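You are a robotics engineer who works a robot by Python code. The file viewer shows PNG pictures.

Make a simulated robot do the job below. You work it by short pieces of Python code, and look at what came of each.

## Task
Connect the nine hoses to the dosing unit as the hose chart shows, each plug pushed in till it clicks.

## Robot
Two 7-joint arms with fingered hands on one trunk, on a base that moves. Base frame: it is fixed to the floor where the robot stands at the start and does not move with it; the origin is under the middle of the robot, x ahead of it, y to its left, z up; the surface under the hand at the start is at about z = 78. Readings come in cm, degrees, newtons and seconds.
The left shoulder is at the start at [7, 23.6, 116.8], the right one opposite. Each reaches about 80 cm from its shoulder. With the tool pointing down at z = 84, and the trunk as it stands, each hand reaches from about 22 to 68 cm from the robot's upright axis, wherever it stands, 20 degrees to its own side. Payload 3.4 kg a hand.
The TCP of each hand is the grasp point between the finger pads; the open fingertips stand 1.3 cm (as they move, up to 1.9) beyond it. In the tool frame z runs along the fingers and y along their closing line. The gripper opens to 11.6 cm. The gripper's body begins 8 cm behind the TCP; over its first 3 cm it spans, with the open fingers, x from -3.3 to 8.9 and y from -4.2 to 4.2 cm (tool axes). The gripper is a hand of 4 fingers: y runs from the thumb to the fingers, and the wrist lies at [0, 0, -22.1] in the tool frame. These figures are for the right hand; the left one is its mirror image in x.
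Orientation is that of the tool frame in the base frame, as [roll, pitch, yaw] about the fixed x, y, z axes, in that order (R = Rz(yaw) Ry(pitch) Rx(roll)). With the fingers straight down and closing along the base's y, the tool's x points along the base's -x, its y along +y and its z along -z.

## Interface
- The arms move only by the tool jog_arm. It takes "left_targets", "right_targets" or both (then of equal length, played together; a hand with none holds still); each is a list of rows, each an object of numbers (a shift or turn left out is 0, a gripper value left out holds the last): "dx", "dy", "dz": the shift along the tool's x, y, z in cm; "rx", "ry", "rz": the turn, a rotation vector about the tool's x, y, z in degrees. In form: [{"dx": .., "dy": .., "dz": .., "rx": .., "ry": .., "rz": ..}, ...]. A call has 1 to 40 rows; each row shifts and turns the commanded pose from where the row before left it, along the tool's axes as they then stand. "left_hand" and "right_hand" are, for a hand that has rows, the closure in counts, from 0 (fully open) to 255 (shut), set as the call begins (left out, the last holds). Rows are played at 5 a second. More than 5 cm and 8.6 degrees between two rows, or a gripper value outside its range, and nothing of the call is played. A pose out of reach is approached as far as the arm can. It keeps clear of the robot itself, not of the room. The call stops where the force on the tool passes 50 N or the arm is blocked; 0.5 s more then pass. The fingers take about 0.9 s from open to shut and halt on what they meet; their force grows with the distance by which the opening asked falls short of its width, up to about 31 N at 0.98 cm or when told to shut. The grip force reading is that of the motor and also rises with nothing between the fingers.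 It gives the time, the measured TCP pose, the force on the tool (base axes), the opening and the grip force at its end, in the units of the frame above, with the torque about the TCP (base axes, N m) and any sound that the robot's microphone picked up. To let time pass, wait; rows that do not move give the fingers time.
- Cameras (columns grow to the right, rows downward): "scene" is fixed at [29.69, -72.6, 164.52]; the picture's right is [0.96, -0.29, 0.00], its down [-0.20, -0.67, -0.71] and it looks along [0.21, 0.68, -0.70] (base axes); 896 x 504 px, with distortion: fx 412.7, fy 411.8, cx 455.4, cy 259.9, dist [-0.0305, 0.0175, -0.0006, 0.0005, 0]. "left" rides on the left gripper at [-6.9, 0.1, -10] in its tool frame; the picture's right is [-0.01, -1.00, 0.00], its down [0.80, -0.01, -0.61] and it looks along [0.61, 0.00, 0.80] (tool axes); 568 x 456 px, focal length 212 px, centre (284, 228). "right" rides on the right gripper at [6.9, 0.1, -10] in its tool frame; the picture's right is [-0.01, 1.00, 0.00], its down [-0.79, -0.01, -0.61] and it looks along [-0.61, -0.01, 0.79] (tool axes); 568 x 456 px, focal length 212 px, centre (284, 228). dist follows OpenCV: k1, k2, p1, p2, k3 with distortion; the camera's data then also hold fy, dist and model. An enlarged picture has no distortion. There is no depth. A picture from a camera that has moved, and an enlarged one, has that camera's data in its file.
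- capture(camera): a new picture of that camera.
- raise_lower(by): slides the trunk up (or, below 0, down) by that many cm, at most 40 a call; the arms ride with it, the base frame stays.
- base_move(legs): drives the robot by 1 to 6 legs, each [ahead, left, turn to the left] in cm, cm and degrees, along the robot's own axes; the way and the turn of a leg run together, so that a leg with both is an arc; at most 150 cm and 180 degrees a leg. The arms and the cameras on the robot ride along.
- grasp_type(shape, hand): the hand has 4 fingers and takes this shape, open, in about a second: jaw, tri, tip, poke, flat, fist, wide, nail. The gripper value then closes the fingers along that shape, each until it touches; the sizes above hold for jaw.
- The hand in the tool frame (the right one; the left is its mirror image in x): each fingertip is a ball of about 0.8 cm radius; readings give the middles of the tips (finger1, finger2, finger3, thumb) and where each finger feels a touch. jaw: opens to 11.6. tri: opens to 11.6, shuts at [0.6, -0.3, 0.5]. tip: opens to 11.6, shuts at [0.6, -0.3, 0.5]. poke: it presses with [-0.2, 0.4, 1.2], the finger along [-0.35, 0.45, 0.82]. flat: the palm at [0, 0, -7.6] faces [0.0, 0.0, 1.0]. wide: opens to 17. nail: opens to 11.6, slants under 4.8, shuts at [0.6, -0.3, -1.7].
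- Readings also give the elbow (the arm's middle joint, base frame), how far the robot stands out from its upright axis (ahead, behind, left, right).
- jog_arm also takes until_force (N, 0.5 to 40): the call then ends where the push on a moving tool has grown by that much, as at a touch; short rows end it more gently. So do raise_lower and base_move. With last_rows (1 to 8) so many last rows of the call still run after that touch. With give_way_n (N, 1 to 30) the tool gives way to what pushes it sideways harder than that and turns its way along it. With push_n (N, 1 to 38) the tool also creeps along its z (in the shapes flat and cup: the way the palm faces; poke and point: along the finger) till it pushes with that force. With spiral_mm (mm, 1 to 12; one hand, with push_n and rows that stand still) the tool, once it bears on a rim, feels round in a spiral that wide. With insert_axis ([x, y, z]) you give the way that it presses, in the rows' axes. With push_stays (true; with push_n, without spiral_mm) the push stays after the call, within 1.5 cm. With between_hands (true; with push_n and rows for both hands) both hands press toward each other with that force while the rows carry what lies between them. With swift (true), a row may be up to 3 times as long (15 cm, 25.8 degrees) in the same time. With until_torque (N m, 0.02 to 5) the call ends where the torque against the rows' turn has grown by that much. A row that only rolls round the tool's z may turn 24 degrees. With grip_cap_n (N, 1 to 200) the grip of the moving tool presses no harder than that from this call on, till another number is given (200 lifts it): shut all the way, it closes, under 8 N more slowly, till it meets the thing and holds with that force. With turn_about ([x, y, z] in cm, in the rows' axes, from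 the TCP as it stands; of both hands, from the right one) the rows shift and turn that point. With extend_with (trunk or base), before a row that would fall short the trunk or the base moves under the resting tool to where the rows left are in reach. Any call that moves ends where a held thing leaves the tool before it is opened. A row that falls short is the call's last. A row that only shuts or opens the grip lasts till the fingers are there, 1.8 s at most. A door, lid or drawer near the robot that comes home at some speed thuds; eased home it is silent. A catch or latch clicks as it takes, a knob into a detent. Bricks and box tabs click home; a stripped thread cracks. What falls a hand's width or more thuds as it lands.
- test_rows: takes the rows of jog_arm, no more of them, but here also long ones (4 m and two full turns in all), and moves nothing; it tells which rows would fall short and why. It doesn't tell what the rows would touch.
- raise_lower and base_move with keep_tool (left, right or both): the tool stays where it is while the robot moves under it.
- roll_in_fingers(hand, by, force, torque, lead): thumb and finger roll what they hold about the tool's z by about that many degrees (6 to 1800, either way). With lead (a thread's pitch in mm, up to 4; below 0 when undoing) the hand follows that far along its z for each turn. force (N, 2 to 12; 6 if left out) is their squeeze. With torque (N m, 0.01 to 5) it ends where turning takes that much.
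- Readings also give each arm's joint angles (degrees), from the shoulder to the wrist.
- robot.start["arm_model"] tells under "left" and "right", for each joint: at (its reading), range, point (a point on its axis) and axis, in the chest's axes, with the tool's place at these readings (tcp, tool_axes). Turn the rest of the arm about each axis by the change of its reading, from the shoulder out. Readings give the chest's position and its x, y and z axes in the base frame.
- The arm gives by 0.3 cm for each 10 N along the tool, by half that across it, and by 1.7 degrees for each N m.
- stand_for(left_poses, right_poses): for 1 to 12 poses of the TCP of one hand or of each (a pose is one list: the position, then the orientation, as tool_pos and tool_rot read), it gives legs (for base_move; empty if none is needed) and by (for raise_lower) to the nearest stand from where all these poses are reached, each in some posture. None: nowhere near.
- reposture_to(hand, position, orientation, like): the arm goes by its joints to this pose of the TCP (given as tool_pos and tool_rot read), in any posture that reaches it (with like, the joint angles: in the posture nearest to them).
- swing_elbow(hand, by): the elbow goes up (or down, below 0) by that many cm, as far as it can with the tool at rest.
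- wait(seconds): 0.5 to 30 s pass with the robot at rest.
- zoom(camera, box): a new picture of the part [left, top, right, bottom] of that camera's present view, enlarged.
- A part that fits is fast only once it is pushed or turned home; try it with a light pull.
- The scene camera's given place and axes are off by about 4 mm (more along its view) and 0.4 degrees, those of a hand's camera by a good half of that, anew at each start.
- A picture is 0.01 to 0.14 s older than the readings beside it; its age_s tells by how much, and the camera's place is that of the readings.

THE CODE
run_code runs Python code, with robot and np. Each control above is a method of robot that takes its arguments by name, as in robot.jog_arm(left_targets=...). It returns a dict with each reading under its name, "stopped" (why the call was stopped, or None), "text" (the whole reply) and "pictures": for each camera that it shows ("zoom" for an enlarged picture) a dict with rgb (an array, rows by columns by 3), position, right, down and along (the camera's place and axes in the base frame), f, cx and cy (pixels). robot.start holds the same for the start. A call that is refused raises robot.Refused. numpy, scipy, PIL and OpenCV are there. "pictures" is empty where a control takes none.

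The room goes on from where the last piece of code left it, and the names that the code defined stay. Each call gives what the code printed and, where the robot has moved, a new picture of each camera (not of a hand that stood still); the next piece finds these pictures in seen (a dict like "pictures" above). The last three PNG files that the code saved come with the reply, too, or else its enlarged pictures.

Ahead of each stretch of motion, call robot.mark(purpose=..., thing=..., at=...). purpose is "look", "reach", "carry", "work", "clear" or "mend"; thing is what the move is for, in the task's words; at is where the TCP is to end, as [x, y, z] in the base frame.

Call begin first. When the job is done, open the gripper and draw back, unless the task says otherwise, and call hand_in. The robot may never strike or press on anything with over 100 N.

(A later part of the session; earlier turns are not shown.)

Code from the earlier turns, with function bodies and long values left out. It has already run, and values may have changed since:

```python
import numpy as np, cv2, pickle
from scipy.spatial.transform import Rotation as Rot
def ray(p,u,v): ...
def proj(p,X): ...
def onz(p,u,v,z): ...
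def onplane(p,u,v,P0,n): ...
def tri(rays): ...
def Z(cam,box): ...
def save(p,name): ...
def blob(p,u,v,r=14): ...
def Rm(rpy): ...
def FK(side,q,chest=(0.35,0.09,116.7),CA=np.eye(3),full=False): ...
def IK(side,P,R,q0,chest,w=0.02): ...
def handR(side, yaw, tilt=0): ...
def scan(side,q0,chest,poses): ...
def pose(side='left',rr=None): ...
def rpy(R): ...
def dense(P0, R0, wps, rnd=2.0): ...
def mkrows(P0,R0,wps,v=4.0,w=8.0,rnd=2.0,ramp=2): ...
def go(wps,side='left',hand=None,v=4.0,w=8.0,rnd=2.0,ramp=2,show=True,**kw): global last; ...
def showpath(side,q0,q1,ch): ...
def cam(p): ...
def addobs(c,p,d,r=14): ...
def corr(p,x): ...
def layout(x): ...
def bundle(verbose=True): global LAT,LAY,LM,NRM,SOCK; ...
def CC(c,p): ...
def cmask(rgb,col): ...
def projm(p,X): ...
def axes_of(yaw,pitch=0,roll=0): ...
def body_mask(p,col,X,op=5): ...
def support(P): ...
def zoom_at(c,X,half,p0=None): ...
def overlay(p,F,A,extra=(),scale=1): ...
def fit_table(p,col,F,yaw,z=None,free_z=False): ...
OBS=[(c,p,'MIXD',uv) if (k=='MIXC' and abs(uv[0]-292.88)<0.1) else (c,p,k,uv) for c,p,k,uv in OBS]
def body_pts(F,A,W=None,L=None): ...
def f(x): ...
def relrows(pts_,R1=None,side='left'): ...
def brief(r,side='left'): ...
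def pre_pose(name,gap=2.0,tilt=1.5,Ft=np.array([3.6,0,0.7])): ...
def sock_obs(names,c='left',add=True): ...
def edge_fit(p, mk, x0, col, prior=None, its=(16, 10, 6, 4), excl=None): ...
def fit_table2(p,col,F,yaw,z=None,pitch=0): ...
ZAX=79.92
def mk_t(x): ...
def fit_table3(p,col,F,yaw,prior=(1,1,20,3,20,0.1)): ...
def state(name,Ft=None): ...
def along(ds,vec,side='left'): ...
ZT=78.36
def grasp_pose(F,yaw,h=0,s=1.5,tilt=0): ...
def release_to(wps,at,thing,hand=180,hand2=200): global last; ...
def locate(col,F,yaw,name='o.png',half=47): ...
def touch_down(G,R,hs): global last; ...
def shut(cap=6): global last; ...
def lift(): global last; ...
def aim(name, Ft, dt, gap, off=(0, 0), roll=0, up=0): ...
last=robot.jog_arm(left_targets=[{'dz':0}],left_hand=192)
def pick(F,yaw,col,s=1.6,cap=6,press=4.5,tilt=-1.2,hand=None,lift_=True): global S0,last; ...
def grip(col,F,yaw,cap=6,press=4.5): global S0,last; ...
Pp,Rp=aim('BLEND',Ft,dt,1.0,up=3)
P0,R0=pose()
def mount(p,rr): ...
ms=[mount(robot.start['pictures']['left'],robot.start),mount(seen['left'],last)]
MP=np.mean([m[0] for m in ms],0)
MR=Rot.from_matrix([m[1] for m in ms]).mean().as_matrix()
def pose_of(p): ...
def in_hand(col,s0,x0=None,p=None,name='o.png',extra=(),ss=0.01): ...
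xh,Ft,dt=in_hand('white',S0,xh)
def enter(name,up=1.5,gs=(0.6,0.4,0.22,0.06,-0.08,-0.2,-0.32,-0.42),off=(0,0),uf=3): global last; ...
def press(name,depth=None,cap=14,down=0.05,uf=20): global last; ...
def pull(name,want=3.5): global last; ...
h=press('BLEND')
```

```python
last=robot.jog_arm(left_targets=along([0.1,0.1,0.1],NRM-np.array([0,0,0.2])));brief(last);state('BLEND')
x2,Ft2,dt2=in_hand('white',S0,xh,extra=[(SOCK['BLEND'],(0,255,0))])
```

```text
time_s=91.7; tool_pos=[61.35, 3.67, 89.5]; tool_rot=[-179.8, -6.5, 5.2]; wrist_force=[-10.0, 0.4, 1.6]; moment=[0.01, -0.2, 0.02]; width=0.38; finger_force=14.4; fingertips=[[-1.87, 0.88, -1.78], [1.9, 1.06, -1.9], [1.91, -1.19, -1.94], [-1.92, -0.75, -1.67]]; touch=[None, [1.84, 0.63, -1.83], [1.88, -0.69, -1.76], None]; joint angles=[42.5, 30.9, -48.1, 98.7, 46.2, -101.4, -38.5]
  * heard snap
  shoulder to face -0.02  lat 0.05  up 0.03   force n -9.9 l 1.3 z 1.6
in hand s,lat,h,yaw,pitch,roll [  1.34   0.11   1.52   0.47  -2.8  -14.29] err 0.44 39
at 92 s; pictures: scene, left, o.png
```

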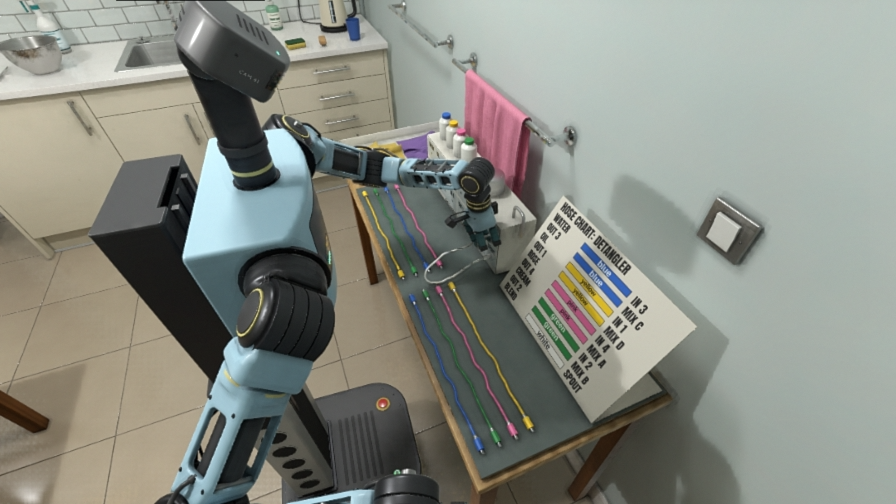

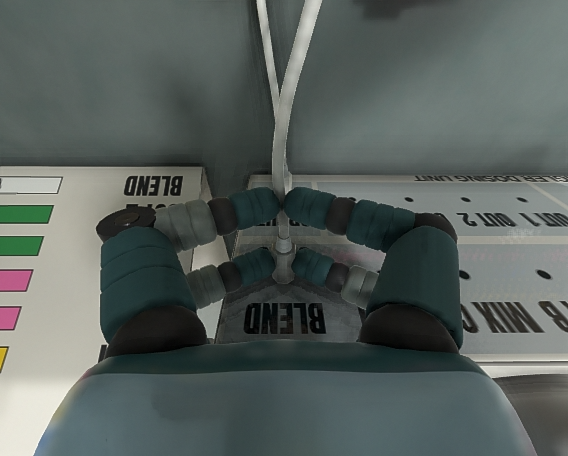

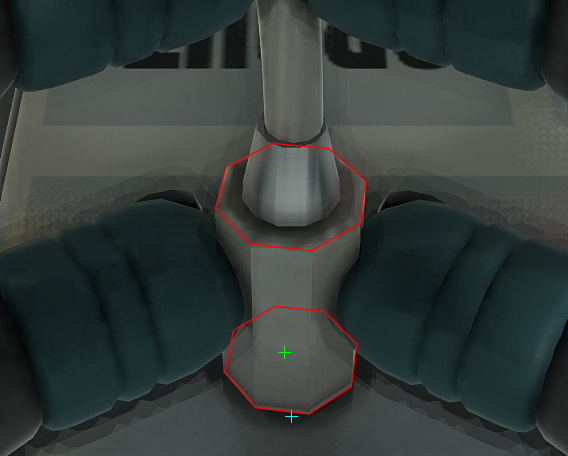

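```python
fm,d=pull('BLEND')
def release_to(wps,at,thing,hand=180,hand2=203):
    global last
    P0,R0=pose()
    robot.mark(purpose='clear',thing='seated plug',at=(P0+[0,0,3]-NRM*1.2).tolist())
    last=robot.jog_arm(left_targets=[{'dz':0}],left_hand=hand)
    go([(P0+[0,0,2.6]-NRM*1.0,R0)],v=2.2,ramp=1,show=False)
    print('released',last['stopped'],last.get('heard'),last['left_wrist_force'])
    robot.mark(purpose='reach',thing=thing,at=[float(x) for x in at])
    return go(wps,hand=hand2,rnd=4,v=4.5)
if fm>2 and d<0.3:
    F=np.array([46.75,51.6,ZAX]);yaw=95.5
    G,RG=grasp_pose(F,yaw,s=1.8,tilt=-1.2);P0,R0=pose()
    release_to([(P0-NRM*6+[0,4,5],handR('left',15,0)),(G+[0,-4,8],RG),(G+[0,0,3.5],RG)],G,'pink hose plug')
    F,yaw,XL=locate('pink',F,yaw)
```

```text
pull 0.6 cm -> 0.7 N None None
  shoulder to face 0.20  lat -0.06  up 0.11   force n 1.5 l 1.0 z 1.2
at 93 s; pictures: scene
```

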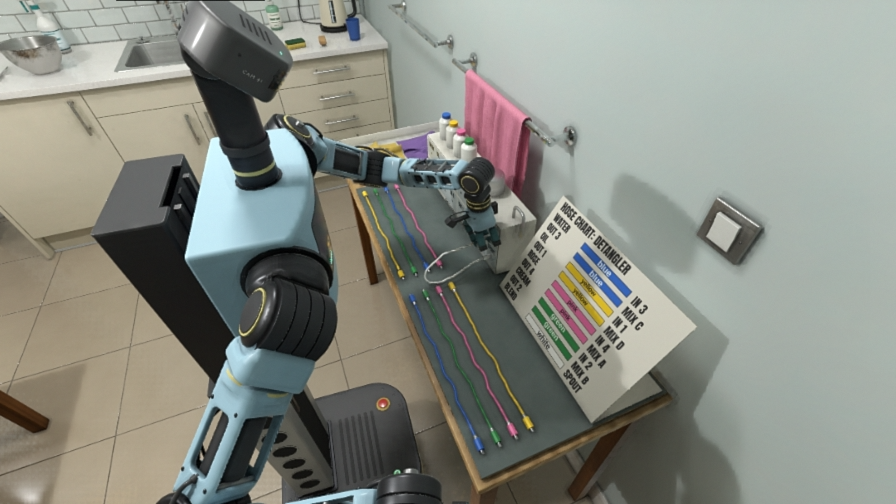

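```python
def pull(name,want=3.8):
    global last
    f=np.array(last['left_wrist_force'])@NRM
    for k in range(2):
        tot=max((want-f)*0.052,0.1)
        last=robot.jog_arm(left_targets=along([tot/2]*2+[0,0,0],-NRM))
        f=np.array(last['left_mean force'])@NRM
        print('pull',round(tot,2),'cm ->',round(f,1),'N',last.get('heard'),last['stopped']);d=state(name)
        if f>2 or d>0.4: break
    return f,d
fm,d=pull('BLEND')
if fm>2 and d<0.35:
    F=np.array([46.75,51.6,ZAX]);yaw=95.5
    G,RG=grasp_pose(F,yaw,s=1.8,tilt=-1.2);P0,R0=pose()
    release_to([(P0-NRM*6+[0,4,5],handR('left',15,0)),(G+[0,-4,8],RG),(G+[0,0,3.5],RG)],G,'pink hose plug')
    F,yaw,XL=locate('pink',F,yaw)
```

```text
pull 0.12 cm -> 5.3 N None None
  shoulder to face 0.24  lat -0.05  up 0.11   force n 6.5 l -0.9 z 1.9
released None None [-0.1, -1.5, -0.2]
time_s=100.2; tool_pos=[47.26, 48.01, 81.81]; tool_rot=[-180.0, 1.5, 95.2]; wrist_force=[-0.7, 0.0, -0.4]; moment=[0.02, -0.02, -0.03]; width=2.32; finger_force=0.1; fingertips=[[-1.95, 2.02, -1.73], [1.82, 2.03, -1.66], [1.85, -2.01, -1.64], [-1.85, -1.94, -1.66]]; joint angles=[16.0, 85.9, -45.4, 73.5, 96.4, -60.9, -11.0]
plug x,y,yaw,pitch,roll,dz [46.79 51.35 95.43 -1.61  0.3  -0.02] err 0.02 76
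at 100 s; pictures: scene, left, o.png
```

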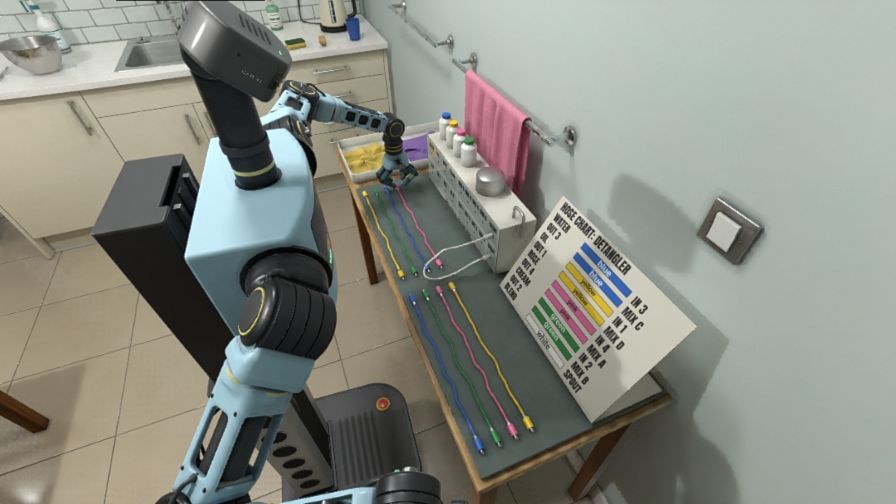

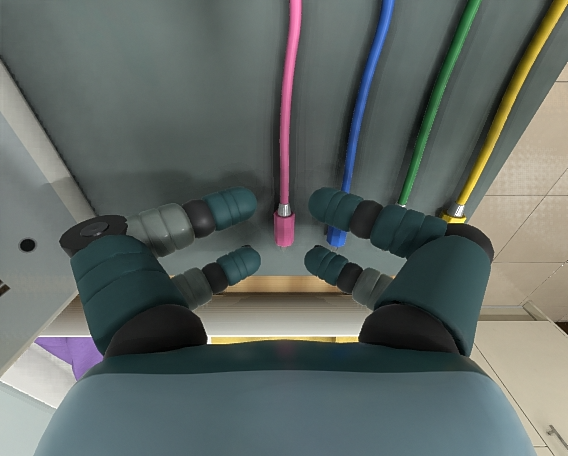

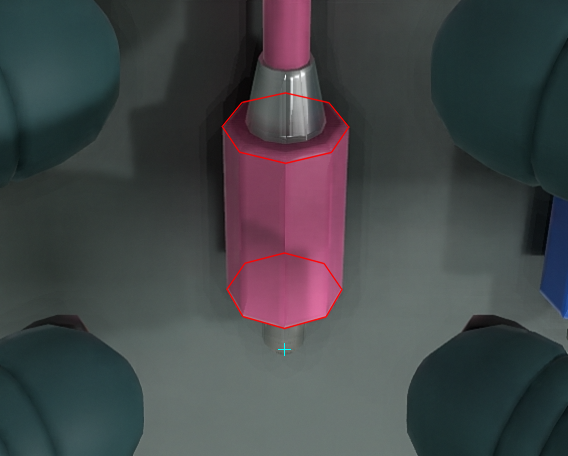

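```python
zf=Z('left',[295,170,435,282]);p=CC('left',zf);P,R=pose_of(zf)
save(zf,'a.png')
for nm,uv in {'tip':(327,206),'dj':(366,217),'knuckle':(462,247)}.items():
    print(nm,R.T@(onplane(CC('left',seen['left']),*uv,P-R[:,0]*1.9,R[:,0])-P))
for nm,uv in {'tip':(319,260),'dj':(351,276)}.items():
    print(nm,R.T@(onplane(CC('left',seen['left']),*uv,P+R[:,0]*1.9,R[:,0])-P))
```

```text
tip [-1.9  -2.01 -1.86]
dj [-1.9  -3.5  -2.72]
knuckle [-1.9  -6.29 -4.54]
tip [ 1.9  -2.12 -1.51]
dj [ 1.9  -3.65 -2.66]
at 100 s; pictures: a.png
```

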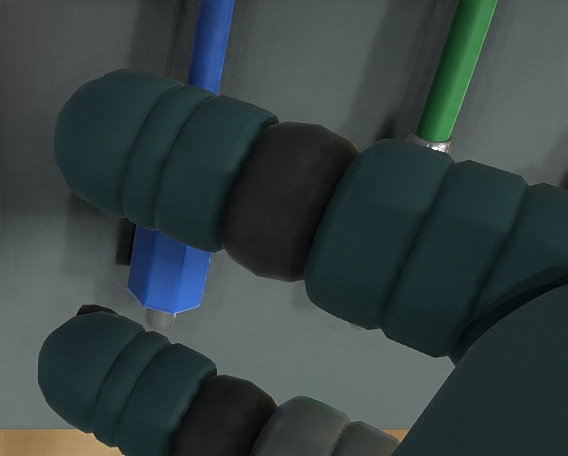

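```python
def pick(F,yaw,s=1.8,press=4.5,tilt=-1.2,hand=None,side=0):
    global last
    G,R=grasp_pose(F,yaw,s=s,tilt=tilt);P0,R0=pose()
    G=G+axes_of(yaw)[:,1]*side;G[2]=ZT+0.04*abs(tilt)
    wps=[(G+[0,0,min(1.6,P0[2]-G[2])],R),(G+[0,0,0.05],R)]
    kw={} if hand is None else {'hand':hand}
    go(wps,v=1.5,rnd=0.5,ramp=2,show=False,**kw)
    if last['stopped']: brief(last);return False
    last=robot.jog_arm(left_targets=[{'dz':0}]*3,push_n=press)
    t=last.get('left_touch')
    print('down',last['left_tool_pos'],last['left_tool_rot'],last['left_wrist_force'],t)
    return last['left_tool_pos'][2]<ZT+0.15 and t is not None and all(x is None or x[2]>-1.15 for x in t) and (t[1] is not None or t[2] is not None)
def grip(col,F,yaw,cap=6,press=4.5):
    global last,S0
    z_=Z('left',[235,215,330,291]);P0,R0=pose_of(z_);p=CC('left',z_)
    x,e,n=edge_fit(p,mk_t,[F[0],F[1],yaw,XL[3],XL[4],XL[5]],col,prior=(0.3,0.3,10,3,20,0.03),its=(26,14,8,5,4))
    save(overlay(p,*mk_t(x)),'a.png')
    S0=(mk_t(x)[0]-P0)@R0[:,0]-1.9;print('on mat',x,round(e,2),'s',round(S0,2),'lat',round((mk_t(x)[0]-P0)@R0[:,1],2))
    last=robot.jog_arm(left_targets=[{'dz':0}]*5,left_hand=255,grip_cap_n=cap,push_n=press)
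    print('shut',last['left_tool_pos'],last['left_finger_force'],last['left_fingertips'],last.get('left_touch'))
robot.mark(purpose='reach',thing='pink hose plug',at=grasp_pose(F,yaw)[0].tolist())
if pick(F,yaw,hand=207,side=-0.35):
    grip('pink',F,yaw)
    xh,Ft,dt=in_hand('pink',S0)
```

```text
down [47.47, 47.76, 78.43] [-179.7, 0.9, 95.6] [0.4, -0.3, 3.2] [None, [2.27, 1.69, -0.87], [1.91, -3.87, -2.1], None]
at 102 s; pictures: scene, left
```

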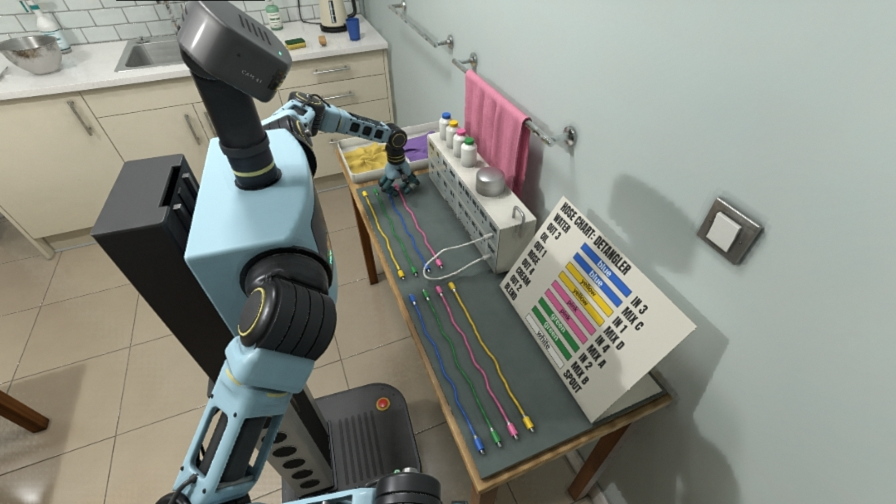

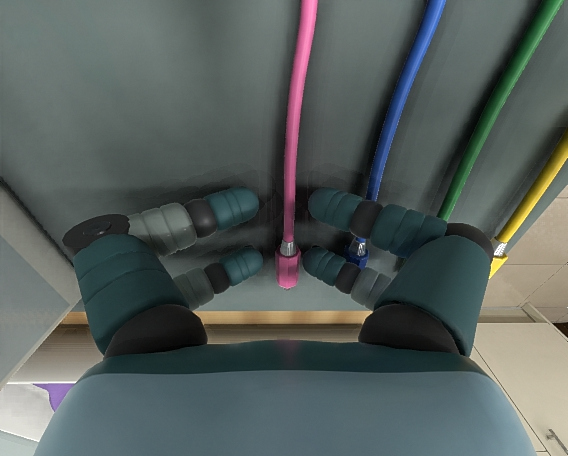

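```python
grip('pink',F,yaw)
xh,Ft,dt=in_hand('pink',S0)
```

```text
on mat [46.59 51.33 95.44 -1.07  0.15 -0.16] 0.08 s 1.65 lat -0.33
shut [47.24, 47.66, 78.31] 5.7 [[-1.86, 0.83, -1.65], [1.84, 1.27, -1.84], [1.91, -1.37, -1.77], [-1.88, -0.68, -1.64]] [[-1.52, 0.4, -1.12], [1.9, 0.73, -1.68], [1.91, -0.74, -1.66], [-1.45, -0.3, -1.0]]
in hand s,lat,h,yaw,pitch,roll [ 1.65  0.04  1.56  1.29  0.43 15.72] err 0.03 53
at 105 s; pictures: scene, left, a.png, o.png
```

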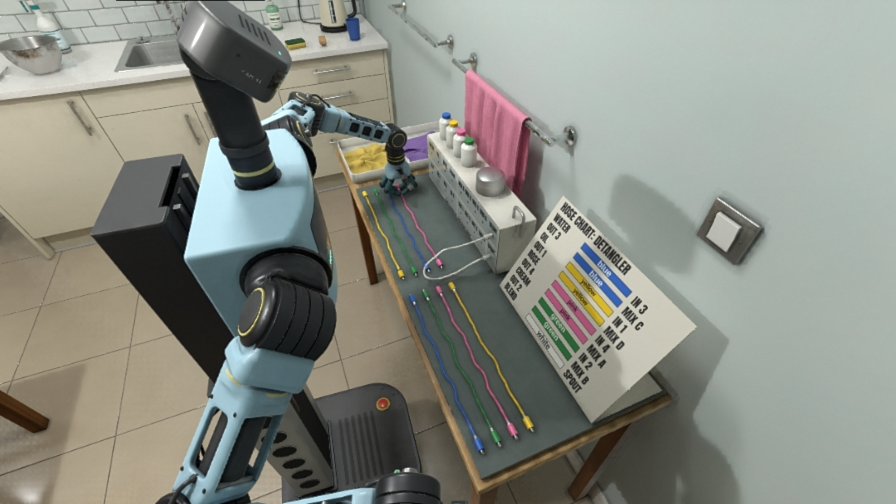

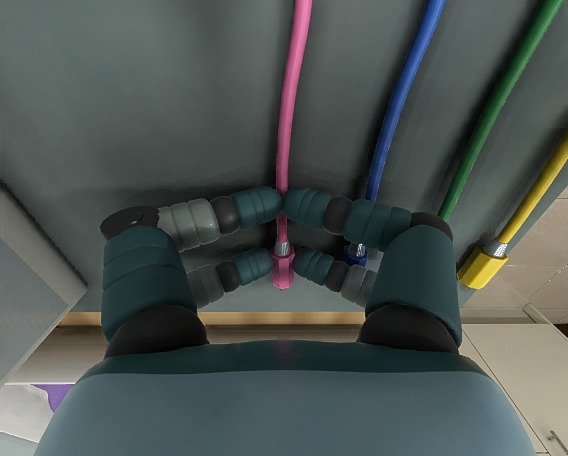

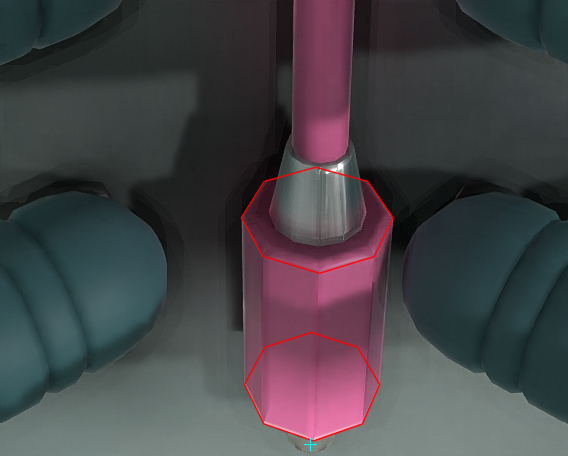

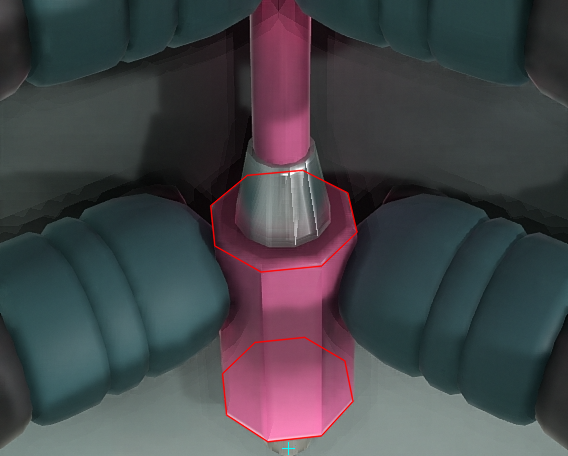

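```python
HB=[235,222,330,298]
def in_hand(col,s0,x0=None,p=None,name='o.png',extra=(),ss=0.01):
    p=p or Z('left',HB);P,R=pose_of(p);B=R@np.diag([1,-1,-1.]);p=CC('left',p)
    def mk(x):
        A=B@axes_of(x[3],x[4],x[5]);g=P+B@np.array([1.9,x[1],x[2]])
        return g+A[:,0]*x[0],A
    h=cv2.cvtColor(p['rgb'],cv2.COLOR_RGB2HSV).astype(int)
    teal=cv2.dilate(cv2.morphologyEx(((h[...,0]>84)&(h[...,0]<101)&(h[...,1]>85)).astype(np.uint8),cv2.MORPH_OPEN,np.ones((7,7),np.uint8)),np.ones((15,15),np.uint8))
    H,W=teal.shape
    ex=lambda q: teal[int(np.clip(q[1],0,H-1)),int(np.clip(q[0],0,W-1))]>0 or (q[1]<175 and abs(q[0]-283)<52)
    best=None
    for pit in ([-10,-3,4] if x0 is None else [x0[4],x0[4]-6,x0[4]+6]):
      for rol in ([0,22] if x0 is None else [x0[5]]):
        xi=np.array([s0,0,1.55,0,pit,rol]) if x0 is None else np.r_[s0,x0[1:4],pit,rol]
        try: x,e,n=edge_fit(p,mk,xi,col,prior=(ss,0.3,0.3,15,30,40),its=(22,14,8,5,4),excl=ex)
        except Exception as er: continue
        if best is None or (e+0.1)/n<(best[1]+0.1)/best[2]: best=(x,e,n)
    x,e,n=best;F,A=mk(x)
    if name: save(overlay(p,F,A,extra),name)
    print('in hand s,lat,h,yaw,pitch,roll',x,'err',round(e,2),n)
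    return x,R.T@(F-P),R.T@A[:,0]
def carry(name,col,via,up=3,v=3.4,gap=1.0):
    global xh,Ft,dt
    Pp,Rp=aim(name,Ft,dt,gap,up=up);P0,R0=pose()
    robot.mark(purpose='carry',thing=f'{col} hose plug to {name}',at=Pp.tolist())
    go([(P0+[0,0,3],R0)]+via(Pp,Rp)+[(Pp,Rp)],v=v,rnd=2.0)
    xh,Ft,dt=in_hand(col,S0,xh,extra=[(SOCK[name],(0,255,0))]);state(name)
carry('IN4','pink',lambda Pp,Rp:[((51,40,84.5),handR('left',45,1)),(Pp-NRM*1.5+[0,1,0.5],Rp)])
```

```text
time_s=108.1; tool_pos=[56.37, 31.34, 81.63]; tool_rot=[-180.0, -2.4, 4.3]; wrist_force=[0.7, -0.4, 0.8]; moment=[0.01, 0.0, -0.03]; width=0.17; finger_force=5.5; fingertips=[[-1.86, 0.83, -1.65], [1.84, 1.27, -1.84], [1.91, -1.37, -1.77], [-1.88, -0.68, -1.64]]; touch=[None, [1.77, 0.76, -1.64], [1.87, -0.74, -1.67], None]; joint angles=[27.6, 68.4, -44.3, 89.7, 69.6, -73.4, -70.4]
in hand s,lat,h,yaw,pitch,roll [ 1.65  0.04  1.52  1.15 -0.25 16.22] err 0.09 43
  shoulder to face 1.86  lat 0.02  up -0.34   force n 0.7 l -0.5 z 0.8
at 108 s; pictures: scene, left, o.png
```

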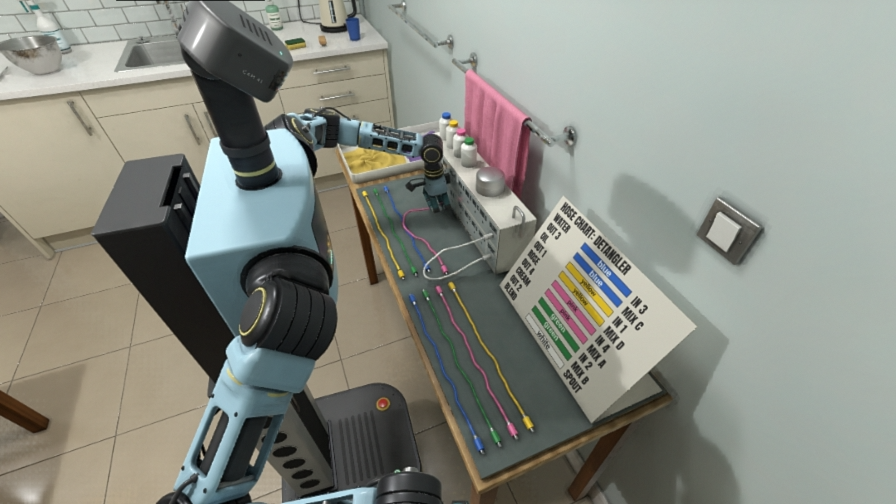

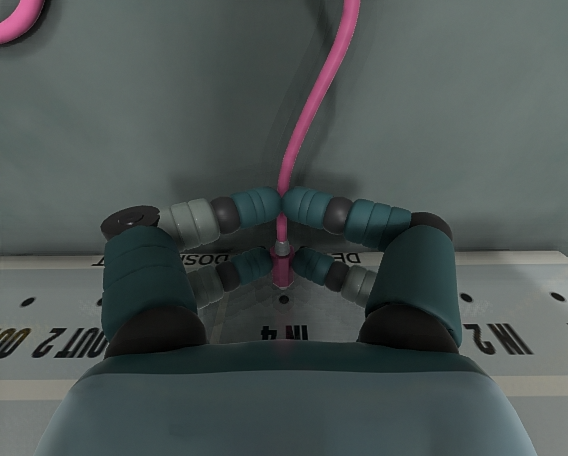

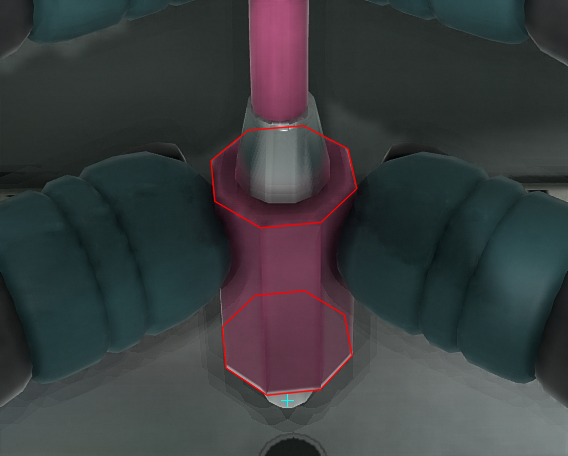

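```python
def hole(name,add=True):
    z_=zoom_at('left',SOCK[name],47);q=CC('left',z_);uv=proj(q,SOCK[name])
    g=cv2.GaussianBlur(cv2.cvtColor(z_['rgb'],cv2.COLOR_RGB2GRAY),(0,0),1.2).astype(float)
    u,v=np.round(uv).astype(int);r=48
    w=g[v-r:v+r+1,u-r:u+r+1];mn=np.percentile(g[v-8:v+9,u-8:u+9],50);bg=np.percentile(w,60)
    m=cv2.morphologyEx((w<mn+(bg-mn)*0.4).astype(np.uint8),cv2.MORPH_OPEN,np.ones((5,5),np.uint8))
    n,l,st,ce=cv2.connectedComponentsWithStats(m);i=l[r,r]
    b=ce[i]+[u-r,v-r];d=onplane(q,*b,SOCK[name],NRM)-SOCK[name]
    ok=i>0 and 45<st[i,2]<75 and 35<st[i,3]<65
    print('hole',name,'lat %.2f up %.2f'%(d@LAT,d[2]),st[i,2:],ok)
    if ok and add: OBS.append(('left',cam(z_),name,b))
    return (float(d@LAT),float(d[2])) if ok else (0,0)
def press(name,cap=14,down=0.06,over=0.58):
    global last
    d=state(name);tot=d+over
    n=int(np.ceil(tot/0.17))
    rows=along([0]+[tot/n]*n,NRM-np.array([0,0,down/tot]))
    last=robot.jog_arm(left_targets=rows,until_force=24,grip_cap_n=cap);brief(last);state(name)
    return last.get('heard')
off=hole('IN4')
d=enter('IN4',up=2,off=off)
x2,Ft2,dt2=in_hand('pink',S0,xh,extra=[(SOCK['IN4'],(0,255,0))],name='a.png')
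if d<0.75 and abs(x2[2]-xh[2])<0.15 and abs(x2[4]-xh[4])<4:
    h=press('IN4')
    x2,Ft2,dt2=in_hand('pink',S0,xh,extra=[(SOCK['IN4'],(0,255,0))])
    if h: fm,d=pull('IN4')
```

```text
hole IN4 lat 0.06 up -0.10 [  60   52 2431] True
time_s=112.9; stopped=stopped in row 8 (left hand): the force on the tool changed by as much as was asked; the commanded pose now lies on the row's line, as far along as the tool got; tool_pos=[57.56, 31.55, 81.9]; tool_rot=[180.0, -2.6, 4.3]; wrist_force=[-2.0, 0.5, 0.3]; moment=[0.01, -0.05, -0.04]; width=0.16; finger_force=6.1; fingertips=[[-1.86, 0.83, -1.65], [1.84, 1.27, -1.84], [1.94, -1.2, -1.78], [-1.88, -0.68, -1.64]]; touch=[None, [1.94, 0.7, -1.71], [1.88, -0.62, -1.72], None]; joint angles=[29.6, 66.2, -44.2, 86.8, 68.8, -74.7, -71.7]
  shoulder to face 0.67  lat 0.11  up -0.06   force n -1.9 l 0.7 z 0.3
in hand s,lat,h,yaw,pitch,roll [ 1.65  0.03  1.49  0.6   1.   16.42] err 0.06 42
  shoulder to face 0.67  lat 0.11  up -0.06   force n -1.9 l 0.7 z 0.3
time_s=115.0; tool_pos=[58.38, 31.61, 81.99]; tool_rot=[180.0, -2.6, 4.3]; wrist_force=[-11.3, -0.9, 1.3]; moment=[0.03, -0.2, 0.0]; width=0.08; finger_force=13.9; fingertips=[[-1.97, 0.71, -1.76], [1.92, 1.19, -1.84], [1.94, -1.2, -1.78], [-1.88, -0.68, -1.64]]; touch=[None, [1.84, 0.69, -1.68], [1.92, -0.68, -1.64], None]; joint angles=[31.3, 64.1, -44.4, 84.2, 68.0, -75.7, -72.8]
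  * heard snap
  shoulder to face -0.16  lat 0.10  up 0.03   force n -11.3 l 0.2 z 1.3
in hand s,lat,h,yaw,pitch,roll [ 1.65  0.03  1.45  1.75  0.87 18.31] err 0.28 44
pull 0.79 cm -> 2.4 N None None
  shoulder to face -0.12  lat 0.09  up 0.01   force n 4.0 l -0.6 z 1.2
at 116 s; pictures: scene, left, a.png, o.png
```

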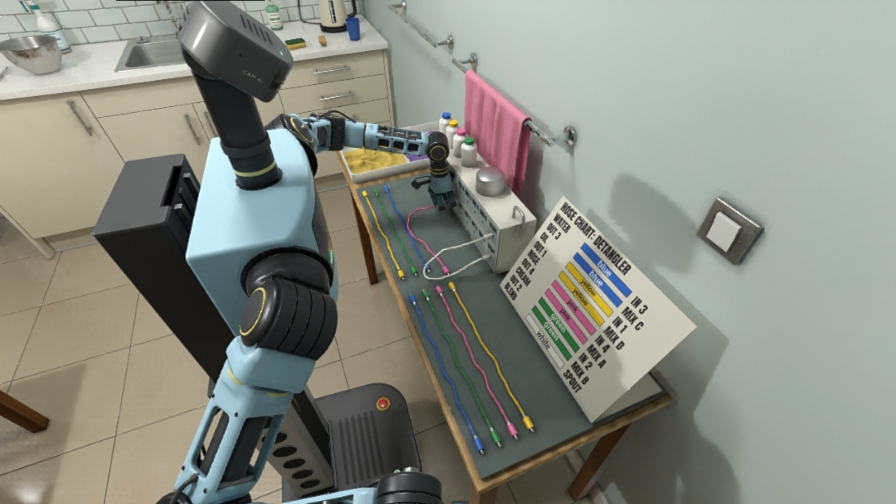

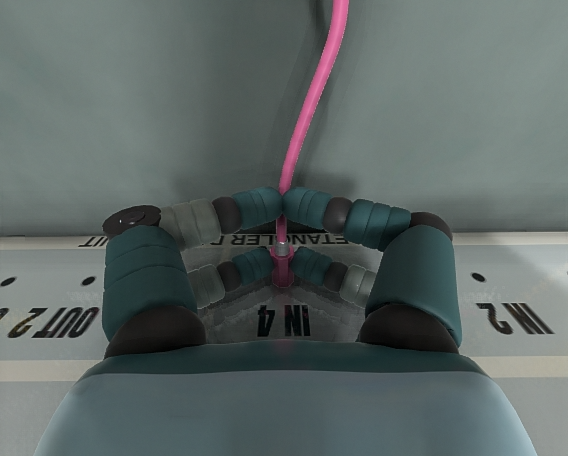

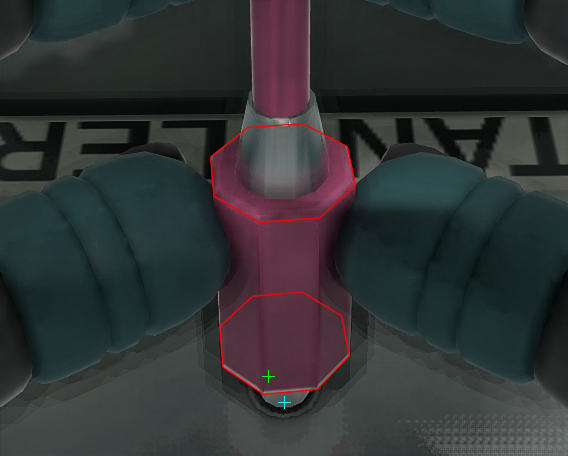

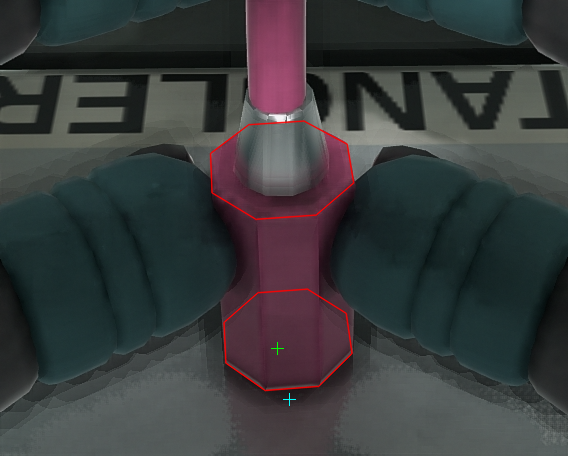

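```python
def next_plug(col,F,yaw,via,hand=180,h=3.5):
    global XL
    F=np.array([F[0],F[1],ZAX]);G,RG=grasp_pose(F,yaw,s=1.8,tilt=-1.2);P0,R0=pose()
    release_to(via(P0,G,RG)+[(G+[0,0,h],RG)],G,col+' hose plug',hand=hand,hand2=207)
    F,yaw,XL=locate(col,F,yaw);return F,yaw
F,yaw=next_plug('blue',(42.9,51.1),95.5,lambda P0,G,RG:[(P0-NRM*5+[0,3,5],handR('left',20,0)),(G+[1,-2,6.5],RG)])
```

```text
released None None [0.1, -0.2, 0.7]
time_s=123.0; tool_pos=[43.34, 47.64, 81.78]; tool_rot=[180.0, 1.2, 95.0]; wrist_force=[-0.7, -0.2, 0.2]; moment=[-0.01, 0.02, -0.01]; width=2.15; finger_force=0.1; fingertips=[[-1.87, 1.79, -1.81], [1.96, 1.93, -1.78], [1.89, -1.75, -1.65], [-1.9, -1.86, -1.83]]; joint angles=[12.0, 95.5, -52.5, 82.6, 104.6, -51.2, -10.9]
plug x,y,yaw,pitch,roll,dz [42.9  51.06 95.6  -1.53  0.52 -0.1 ] err 0.02 72
at 123 s; pictures: scene, left, o.png
```

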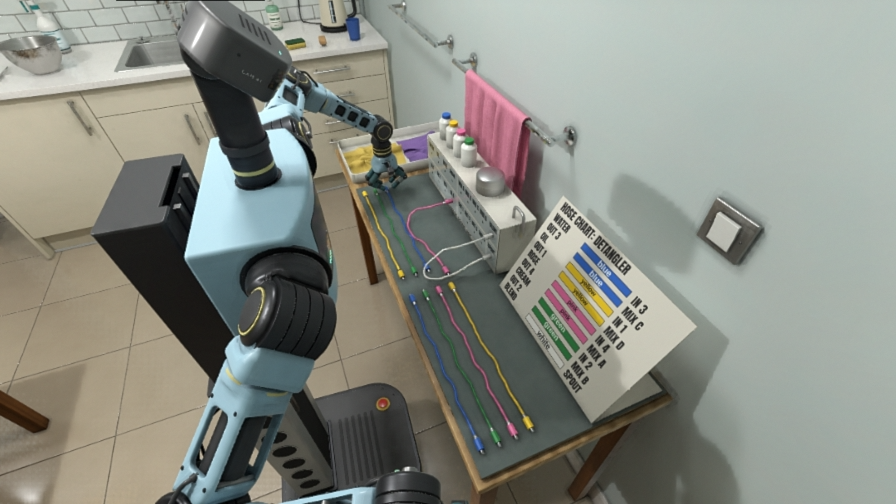

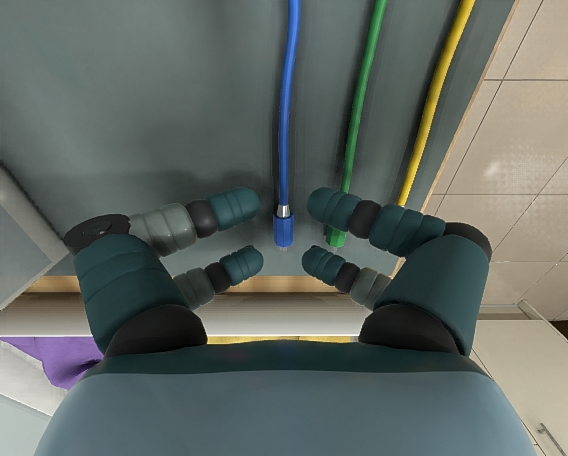

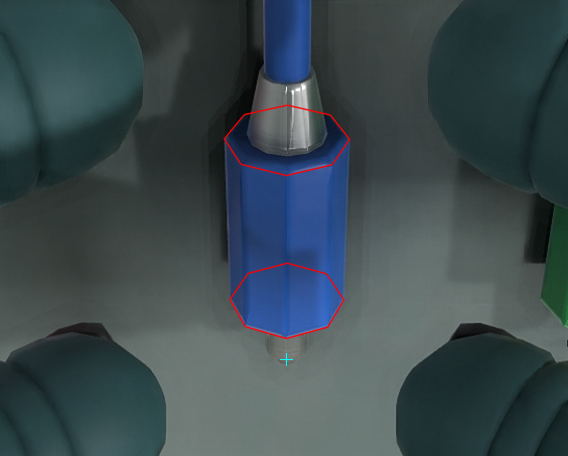

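```python
def pick(F,yaw,s=1.8,press=4.5,tilt=-1.2,hand=None,side=0):
    global last
    G,R=grasp_pose(F,yaw,s=s,tilt=tilt);P0,R0=pose()
    G=G+axes_of(yaw)[:,1]*side;G[2]=ZT+0.04*abs(tilt)
    wps=[(G+[0,0,min(1.6,P0[2]-G[2])],R),(G+[0,0,0.05],R)]
    kw={} if hand is None else {'hand':hand}
    go(wps,v=1.5,rnd=0.5,ramp=2,show=False,**kw)
    if last['stopped']: brief(last);return False
    last=robot.jog_arm(left_targets=[{'dz':0}]*3,push_n=press)
    t=last.get('left_touch')
    print('down',last['left_tool_pos'],last['left_tool_rot'],last['left_wrist_force'],t)
    return last['left_tool_pos'][2]<ZT+0.18 and t is not None and any(x is not None and x[2]>-1.15 for x in t)
def carry(name,col,via,up=2,v=3.4,gap=1.0,lift=3):
    global xh,Ft,dt
    Pp,Rp=aim(name,Ft,dt,gap,up=up);P0,R0=pose();dz=np.array([0,0,0.2])  # the arm starts loaded by the mat
    robot.mark(purpose='carry',thing=f'{col} hose plug to {name}',at=Pp.tolist())
    go([(np.array(p)+dz,r_) for p,r_ in [(P0+[0,0,lift],R0)]+via(Pp,Rp)+[(Pp,Rp)]],v=v,rnd=2.0)
    xh,Ft,dt=in_hand(col,S0,xh,extra=[(SOCK[name],(0,255,0))]);state(name)
def take(col,F,yaw,side=0,**kw):
    global xh,Ft,dt
    robot.mark(purpose='reach',thing=col+' hose plug',at=grasp_pose(F,yaw)[0].tolist())
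    if not pick(F,yaw,side=side,**kw): return False
    grip(col,F,yaw);xh,Ft,dt=in_hand(col,S0)
    t=last.get('left_touch')
    return xh[2]>1.45 and t is not None and t[1] is not None and t[2] is not None and 1.3<S0<2.05
if take('blue',F,yaw,side=-0.35):
    carry('IN3','blue',lambda Pp,Rp:[((49,42.5,85),handR('left',45,1)),(Pp-NRM*1.5+[0,0.7,0.5],Rp)])
```

```text
down [43.71, 47.31, 78.46] [-180.0, 1.1, 95.6] [0.5, -1.1, 4.2] [None, [2.31, 1.63, -0.94], [1.87, -3.9, -2.07], None]
on mat [42.96 51.11 95.48 -1.67  0.4   0.06] 0.04 s 1.79 lat -0.38
shut [43.71, 47.32, 78.41] 6.0 [[-1.91, 0.78, -1.71], [1.96, 1.2, -1.76], [1.93, -1.28, -1.82], [-1.88, -0.76, -1.7]] [None, [1.88, 0.69, -1.63], [2.07, -0.79, -1.63], None]
in hand s,lat,h,yaw,pitch,roll [ 1.8   0.11  1.63  2.36  0.04 18.54] err 0.06 46
time_s=131.2; tool_pos=[55.55, 37.3, 81.84]; tool_rot=[-179.9, -2.1, 3.3]; wrist_force=[-0.1, -0.4, 0.2]; moment=[-0.02, 0.02, 0.0]; width=0.28; finger_force=5.8; fingertips=[[-1.91, 0.78, -1.71], [1.96, 1.2, -1.76], [1.93, -1.28, -1.82], [-1.88, -0.76, -1.7]]; touch=[None, [1.81, 0.49, -1.67], [1.96, -0.72, -1.67], None]; joint angles=[26.0, 71.6, -42.4, 82.3, 74.6, -71.4, -81.5]
in hand s,lat,h,yaw,pitch,roll [ 1.79  0.1   1.6   2.07 -0.85 18.8 ] err 0.01 36
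  shoulder to face 1.96  lat 0.07  up -0.09   force n -0.1 l -0.4 z 0.2
at 131 s; pictures: scene, left, a.png, o.png
```

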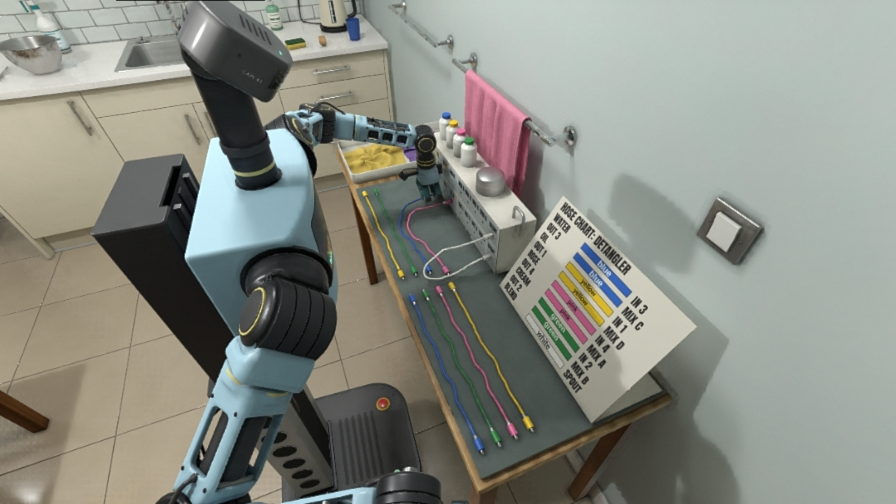

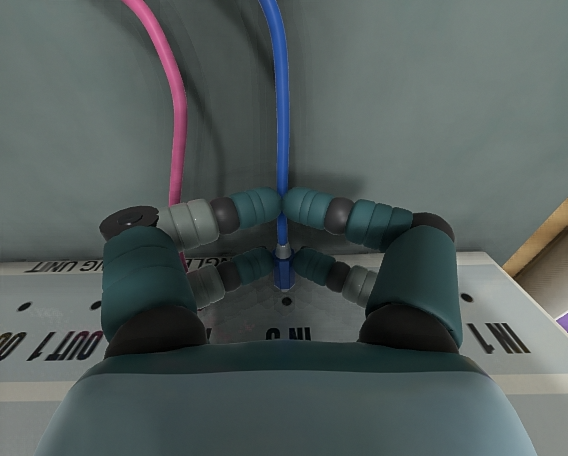

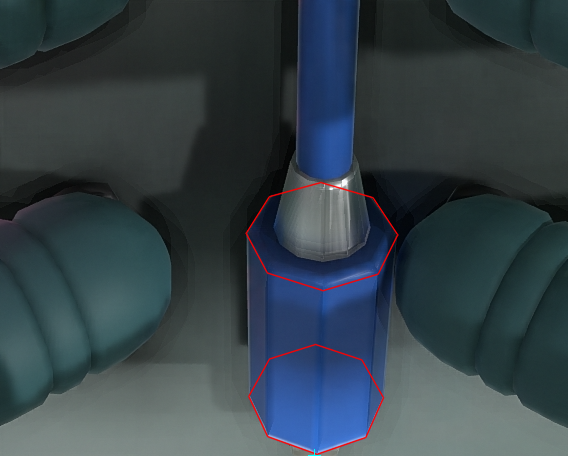

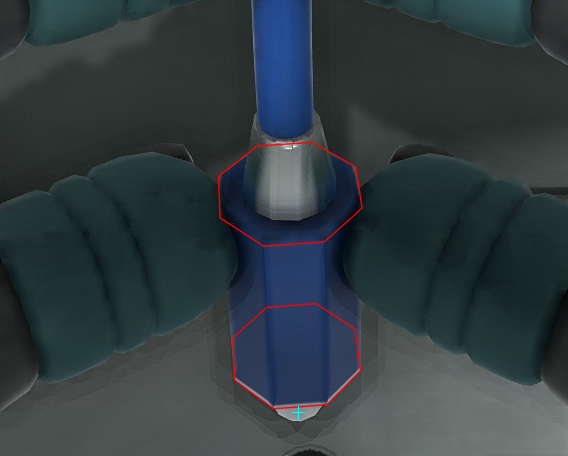

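```python
def seat(name,col,up=1.5):
    off=hole(name)
    d=enter(name,up=up,off=off,gs=(0.6,0.38,0.18,0.02,-0.12,-0.25,-0.37))
    x2,Ft2,dt2=in_hand(col,S0,xh,extra=[(SOCK[name],(0,255,0))],name='a.png')
    if not(d<0.78 and abs(x2[2]-xh[2])<0.15 and abs(x2[4]-xh[4])<4): print('CHECK entry');return False
    h=press(name)
    x2,Ft2,dt2=in_hand(col,S0,xh,extra=[(SOCK[name],(0,255,0))])
    if not h: print('NO SNAP');return False
    fm,d=pull(name,want=4.5)
    return fm>2 and d<0.35
ok=seat('IN3','blue');print(ok)
if ok: F,yaw=next_plug('green',(39.05,50.7),95.5,lambda P0,G,RG:[(P0-NRM*5+[0,2,5],handR('left',20,0)),(G+[2,-1,6.5],RG)])
```

```text
hole IN3 lat 0.06 up -0.00 [  59   52 2361] True
time_s=132.9; tool_pos=[56.67, 37.37, 81.81]; tool_rot=[-179.9, -2.1, 3.3]; wrist_force=[-2.0, 1.1, 0.5]; moment=[0.01, -0.04, -0.01]; width=0.28; finger_force=6.1; fingertips=[[-1.91, 0.78, -1.71], [1.96, 1.2, -1.76], [1.93, -1.28, -1.82], [-1.88, -0.76, -1.7]]; touch=[None, [1.78, 0.6, -1.64], [1.89, -0.66, -1.7], None]; joint angles=[28.7, 68.6, -42.4, 78.8, 73.1, -73.2, -83.0]
  shoulder to face 0.84  lat 0.03  up -0.12   force n -1.9 l 1.3 z 0.5
in hand s,lat,h,yaw,pitch,roll [ 1.79  0.11  1.6   3.38  0.82 18.7 ] err 0.02 45
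CHECK entry
False
at 133 s; pictures: scene, left, a.png
```

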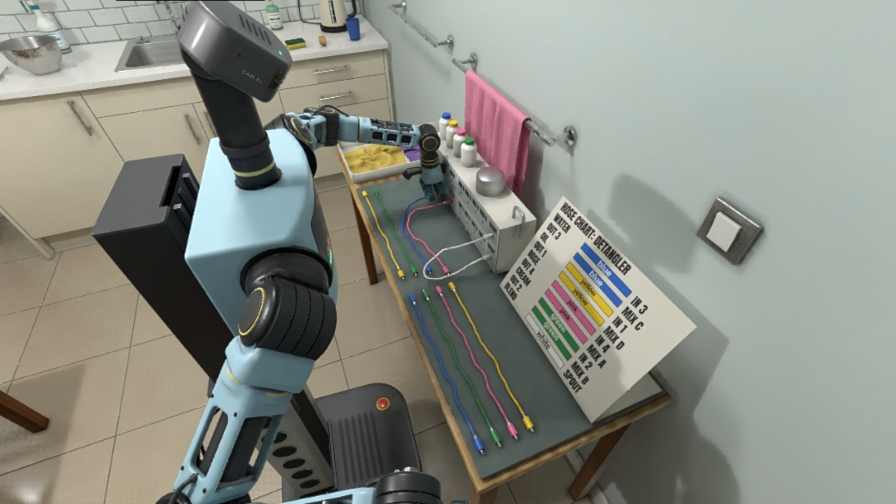

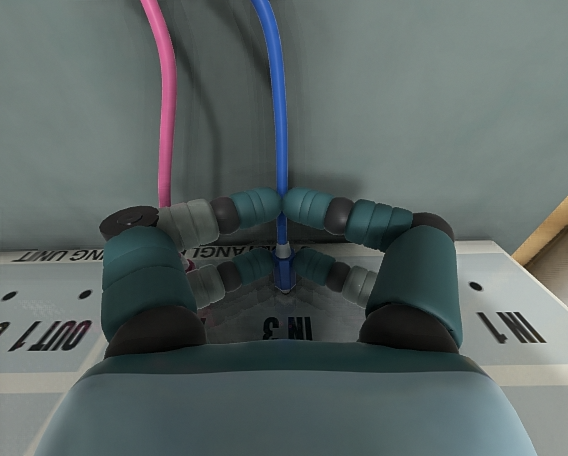

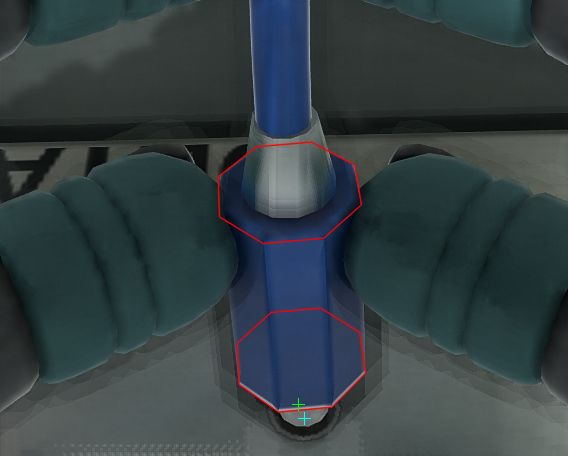

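```python
def ease(name,col,x2,extra=0.26):
    global last
    dl=np.radians(x2[3]-xh[3])*2.8+(x2[1]-xh[1]);du=np.radians(x2[4]-xh[4])*2.8+(x2[2]-xh[2])
    dl,du=np.clip([dl*1.3,du*1.3],-0.15,0.15);print('ease lat %.2f up %.2f'%(dl,du))
    v=LAT*dl+np.array([0,0,du])
    rows=along([1],v)+along([extra/2]*2,NRM)
    last=robot.jog_arm(left_targets=rows,until_force=3);brief(last);return state(name)
x2=np.array([1.79,0.11,1.6,3.38,0.82,18.7])
d=ease('IN3','blue',x2)
x2,Ft2,dt2=in_hand('blue',S0,xh,extra=[(SOCK['IN3'],(0,255,0))],name='a.png')
def finish(name,col):
    h=press(name)
    x2,Ft2,dt2=in_hand(col,S0,xh,extra=[(SOCK[name],(0,255,0))])
    if not h: print('NO SNAP');return False
    fm,d=pull(name,want=4.5)
    return fm>2 and d<0.35
if d<0.72:
    ok=finish('IN3','blue');print(ok)
```

```text
ease lat 0.09 up 0.11
time_s=134.4; stopped=stopped in row 3 (left hand): the force on the tool changed by as much as was asked; the commanded pose now lies on the row's line, as far along as the tool got; tool_pos=[56.93, 37.51, 81.94]; tool_rot=[-179.9, -2.1, 3.2]; wrist_force=[-2.7, -0.7, 0.3]; moment=[0.0, -0.06, -0.04]; width=0.23; finger_force=5.6; fingertips=[[-1.91, 0.78, -1.71], [1.96, 1.2, -1.76], [1.93, -1.28, -1.82], [-1.88, -0.76, -1.7]]; touch=[None, [1.79, 0.65, -1.67], [1.95, -0.58, -1.66], None]; joint angles=[29.0, 68.3, -42.3, 78.2, 73.0, -73.4, -83.4]
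  shoulder to face 0.57  lat 0.14  up 0.01   force n -2.8 l -0.4 z 0.3
in hand s,lat,h,yaw,pitch,roll [ 1.79  0.09  1.56  1.55 -0.23 18.93] err 0.03 42
  shoulder to face 0.57  lat 0.14  up 0.01   force n -2.8 l -0.4 z 0.3
time_s=136.3; tool_pos=[57.75, 37.57, 82.06]; tool_rot=[-179.9, -2.1, 3.2]; wrist_force=[-11.6, -2.2, 1.3]; moment=[0.03, -0.23, -0.03]; width=0.19; finger_force=14.1; fingertips=[[-1.86, 0.64, -1.76], [1.96, 1.2, -1.76], [1.87, -1.19, -1.84], [-1.89, -0.68, -1.79]]; touch=[None, [1.79, 0.62, -1.72], [1.94, -0.73, -1.61], None]; joint angles=[30.8, 66.3, -42.5, 75.6, 72.0, -74.5, -84.5]
  * heard snap
  shoulder to face -0.25  lat 0.12  up 0.13   force n -11.8 l -1.1 z 1.3
in hand s,lat,h,yaw,pitch,roll [ 1.79  0.04  1.52  1.82 -0.46 19.56] err 0.03 35
pull 0.85 cm -> 4.9 N None None
  shoulder to face 0.02  lat 0.23  up 0.05   force n 6.7 l 0.6 z 0.5
True
at 137 s; pictures: scene, left, a.png, o.png
```

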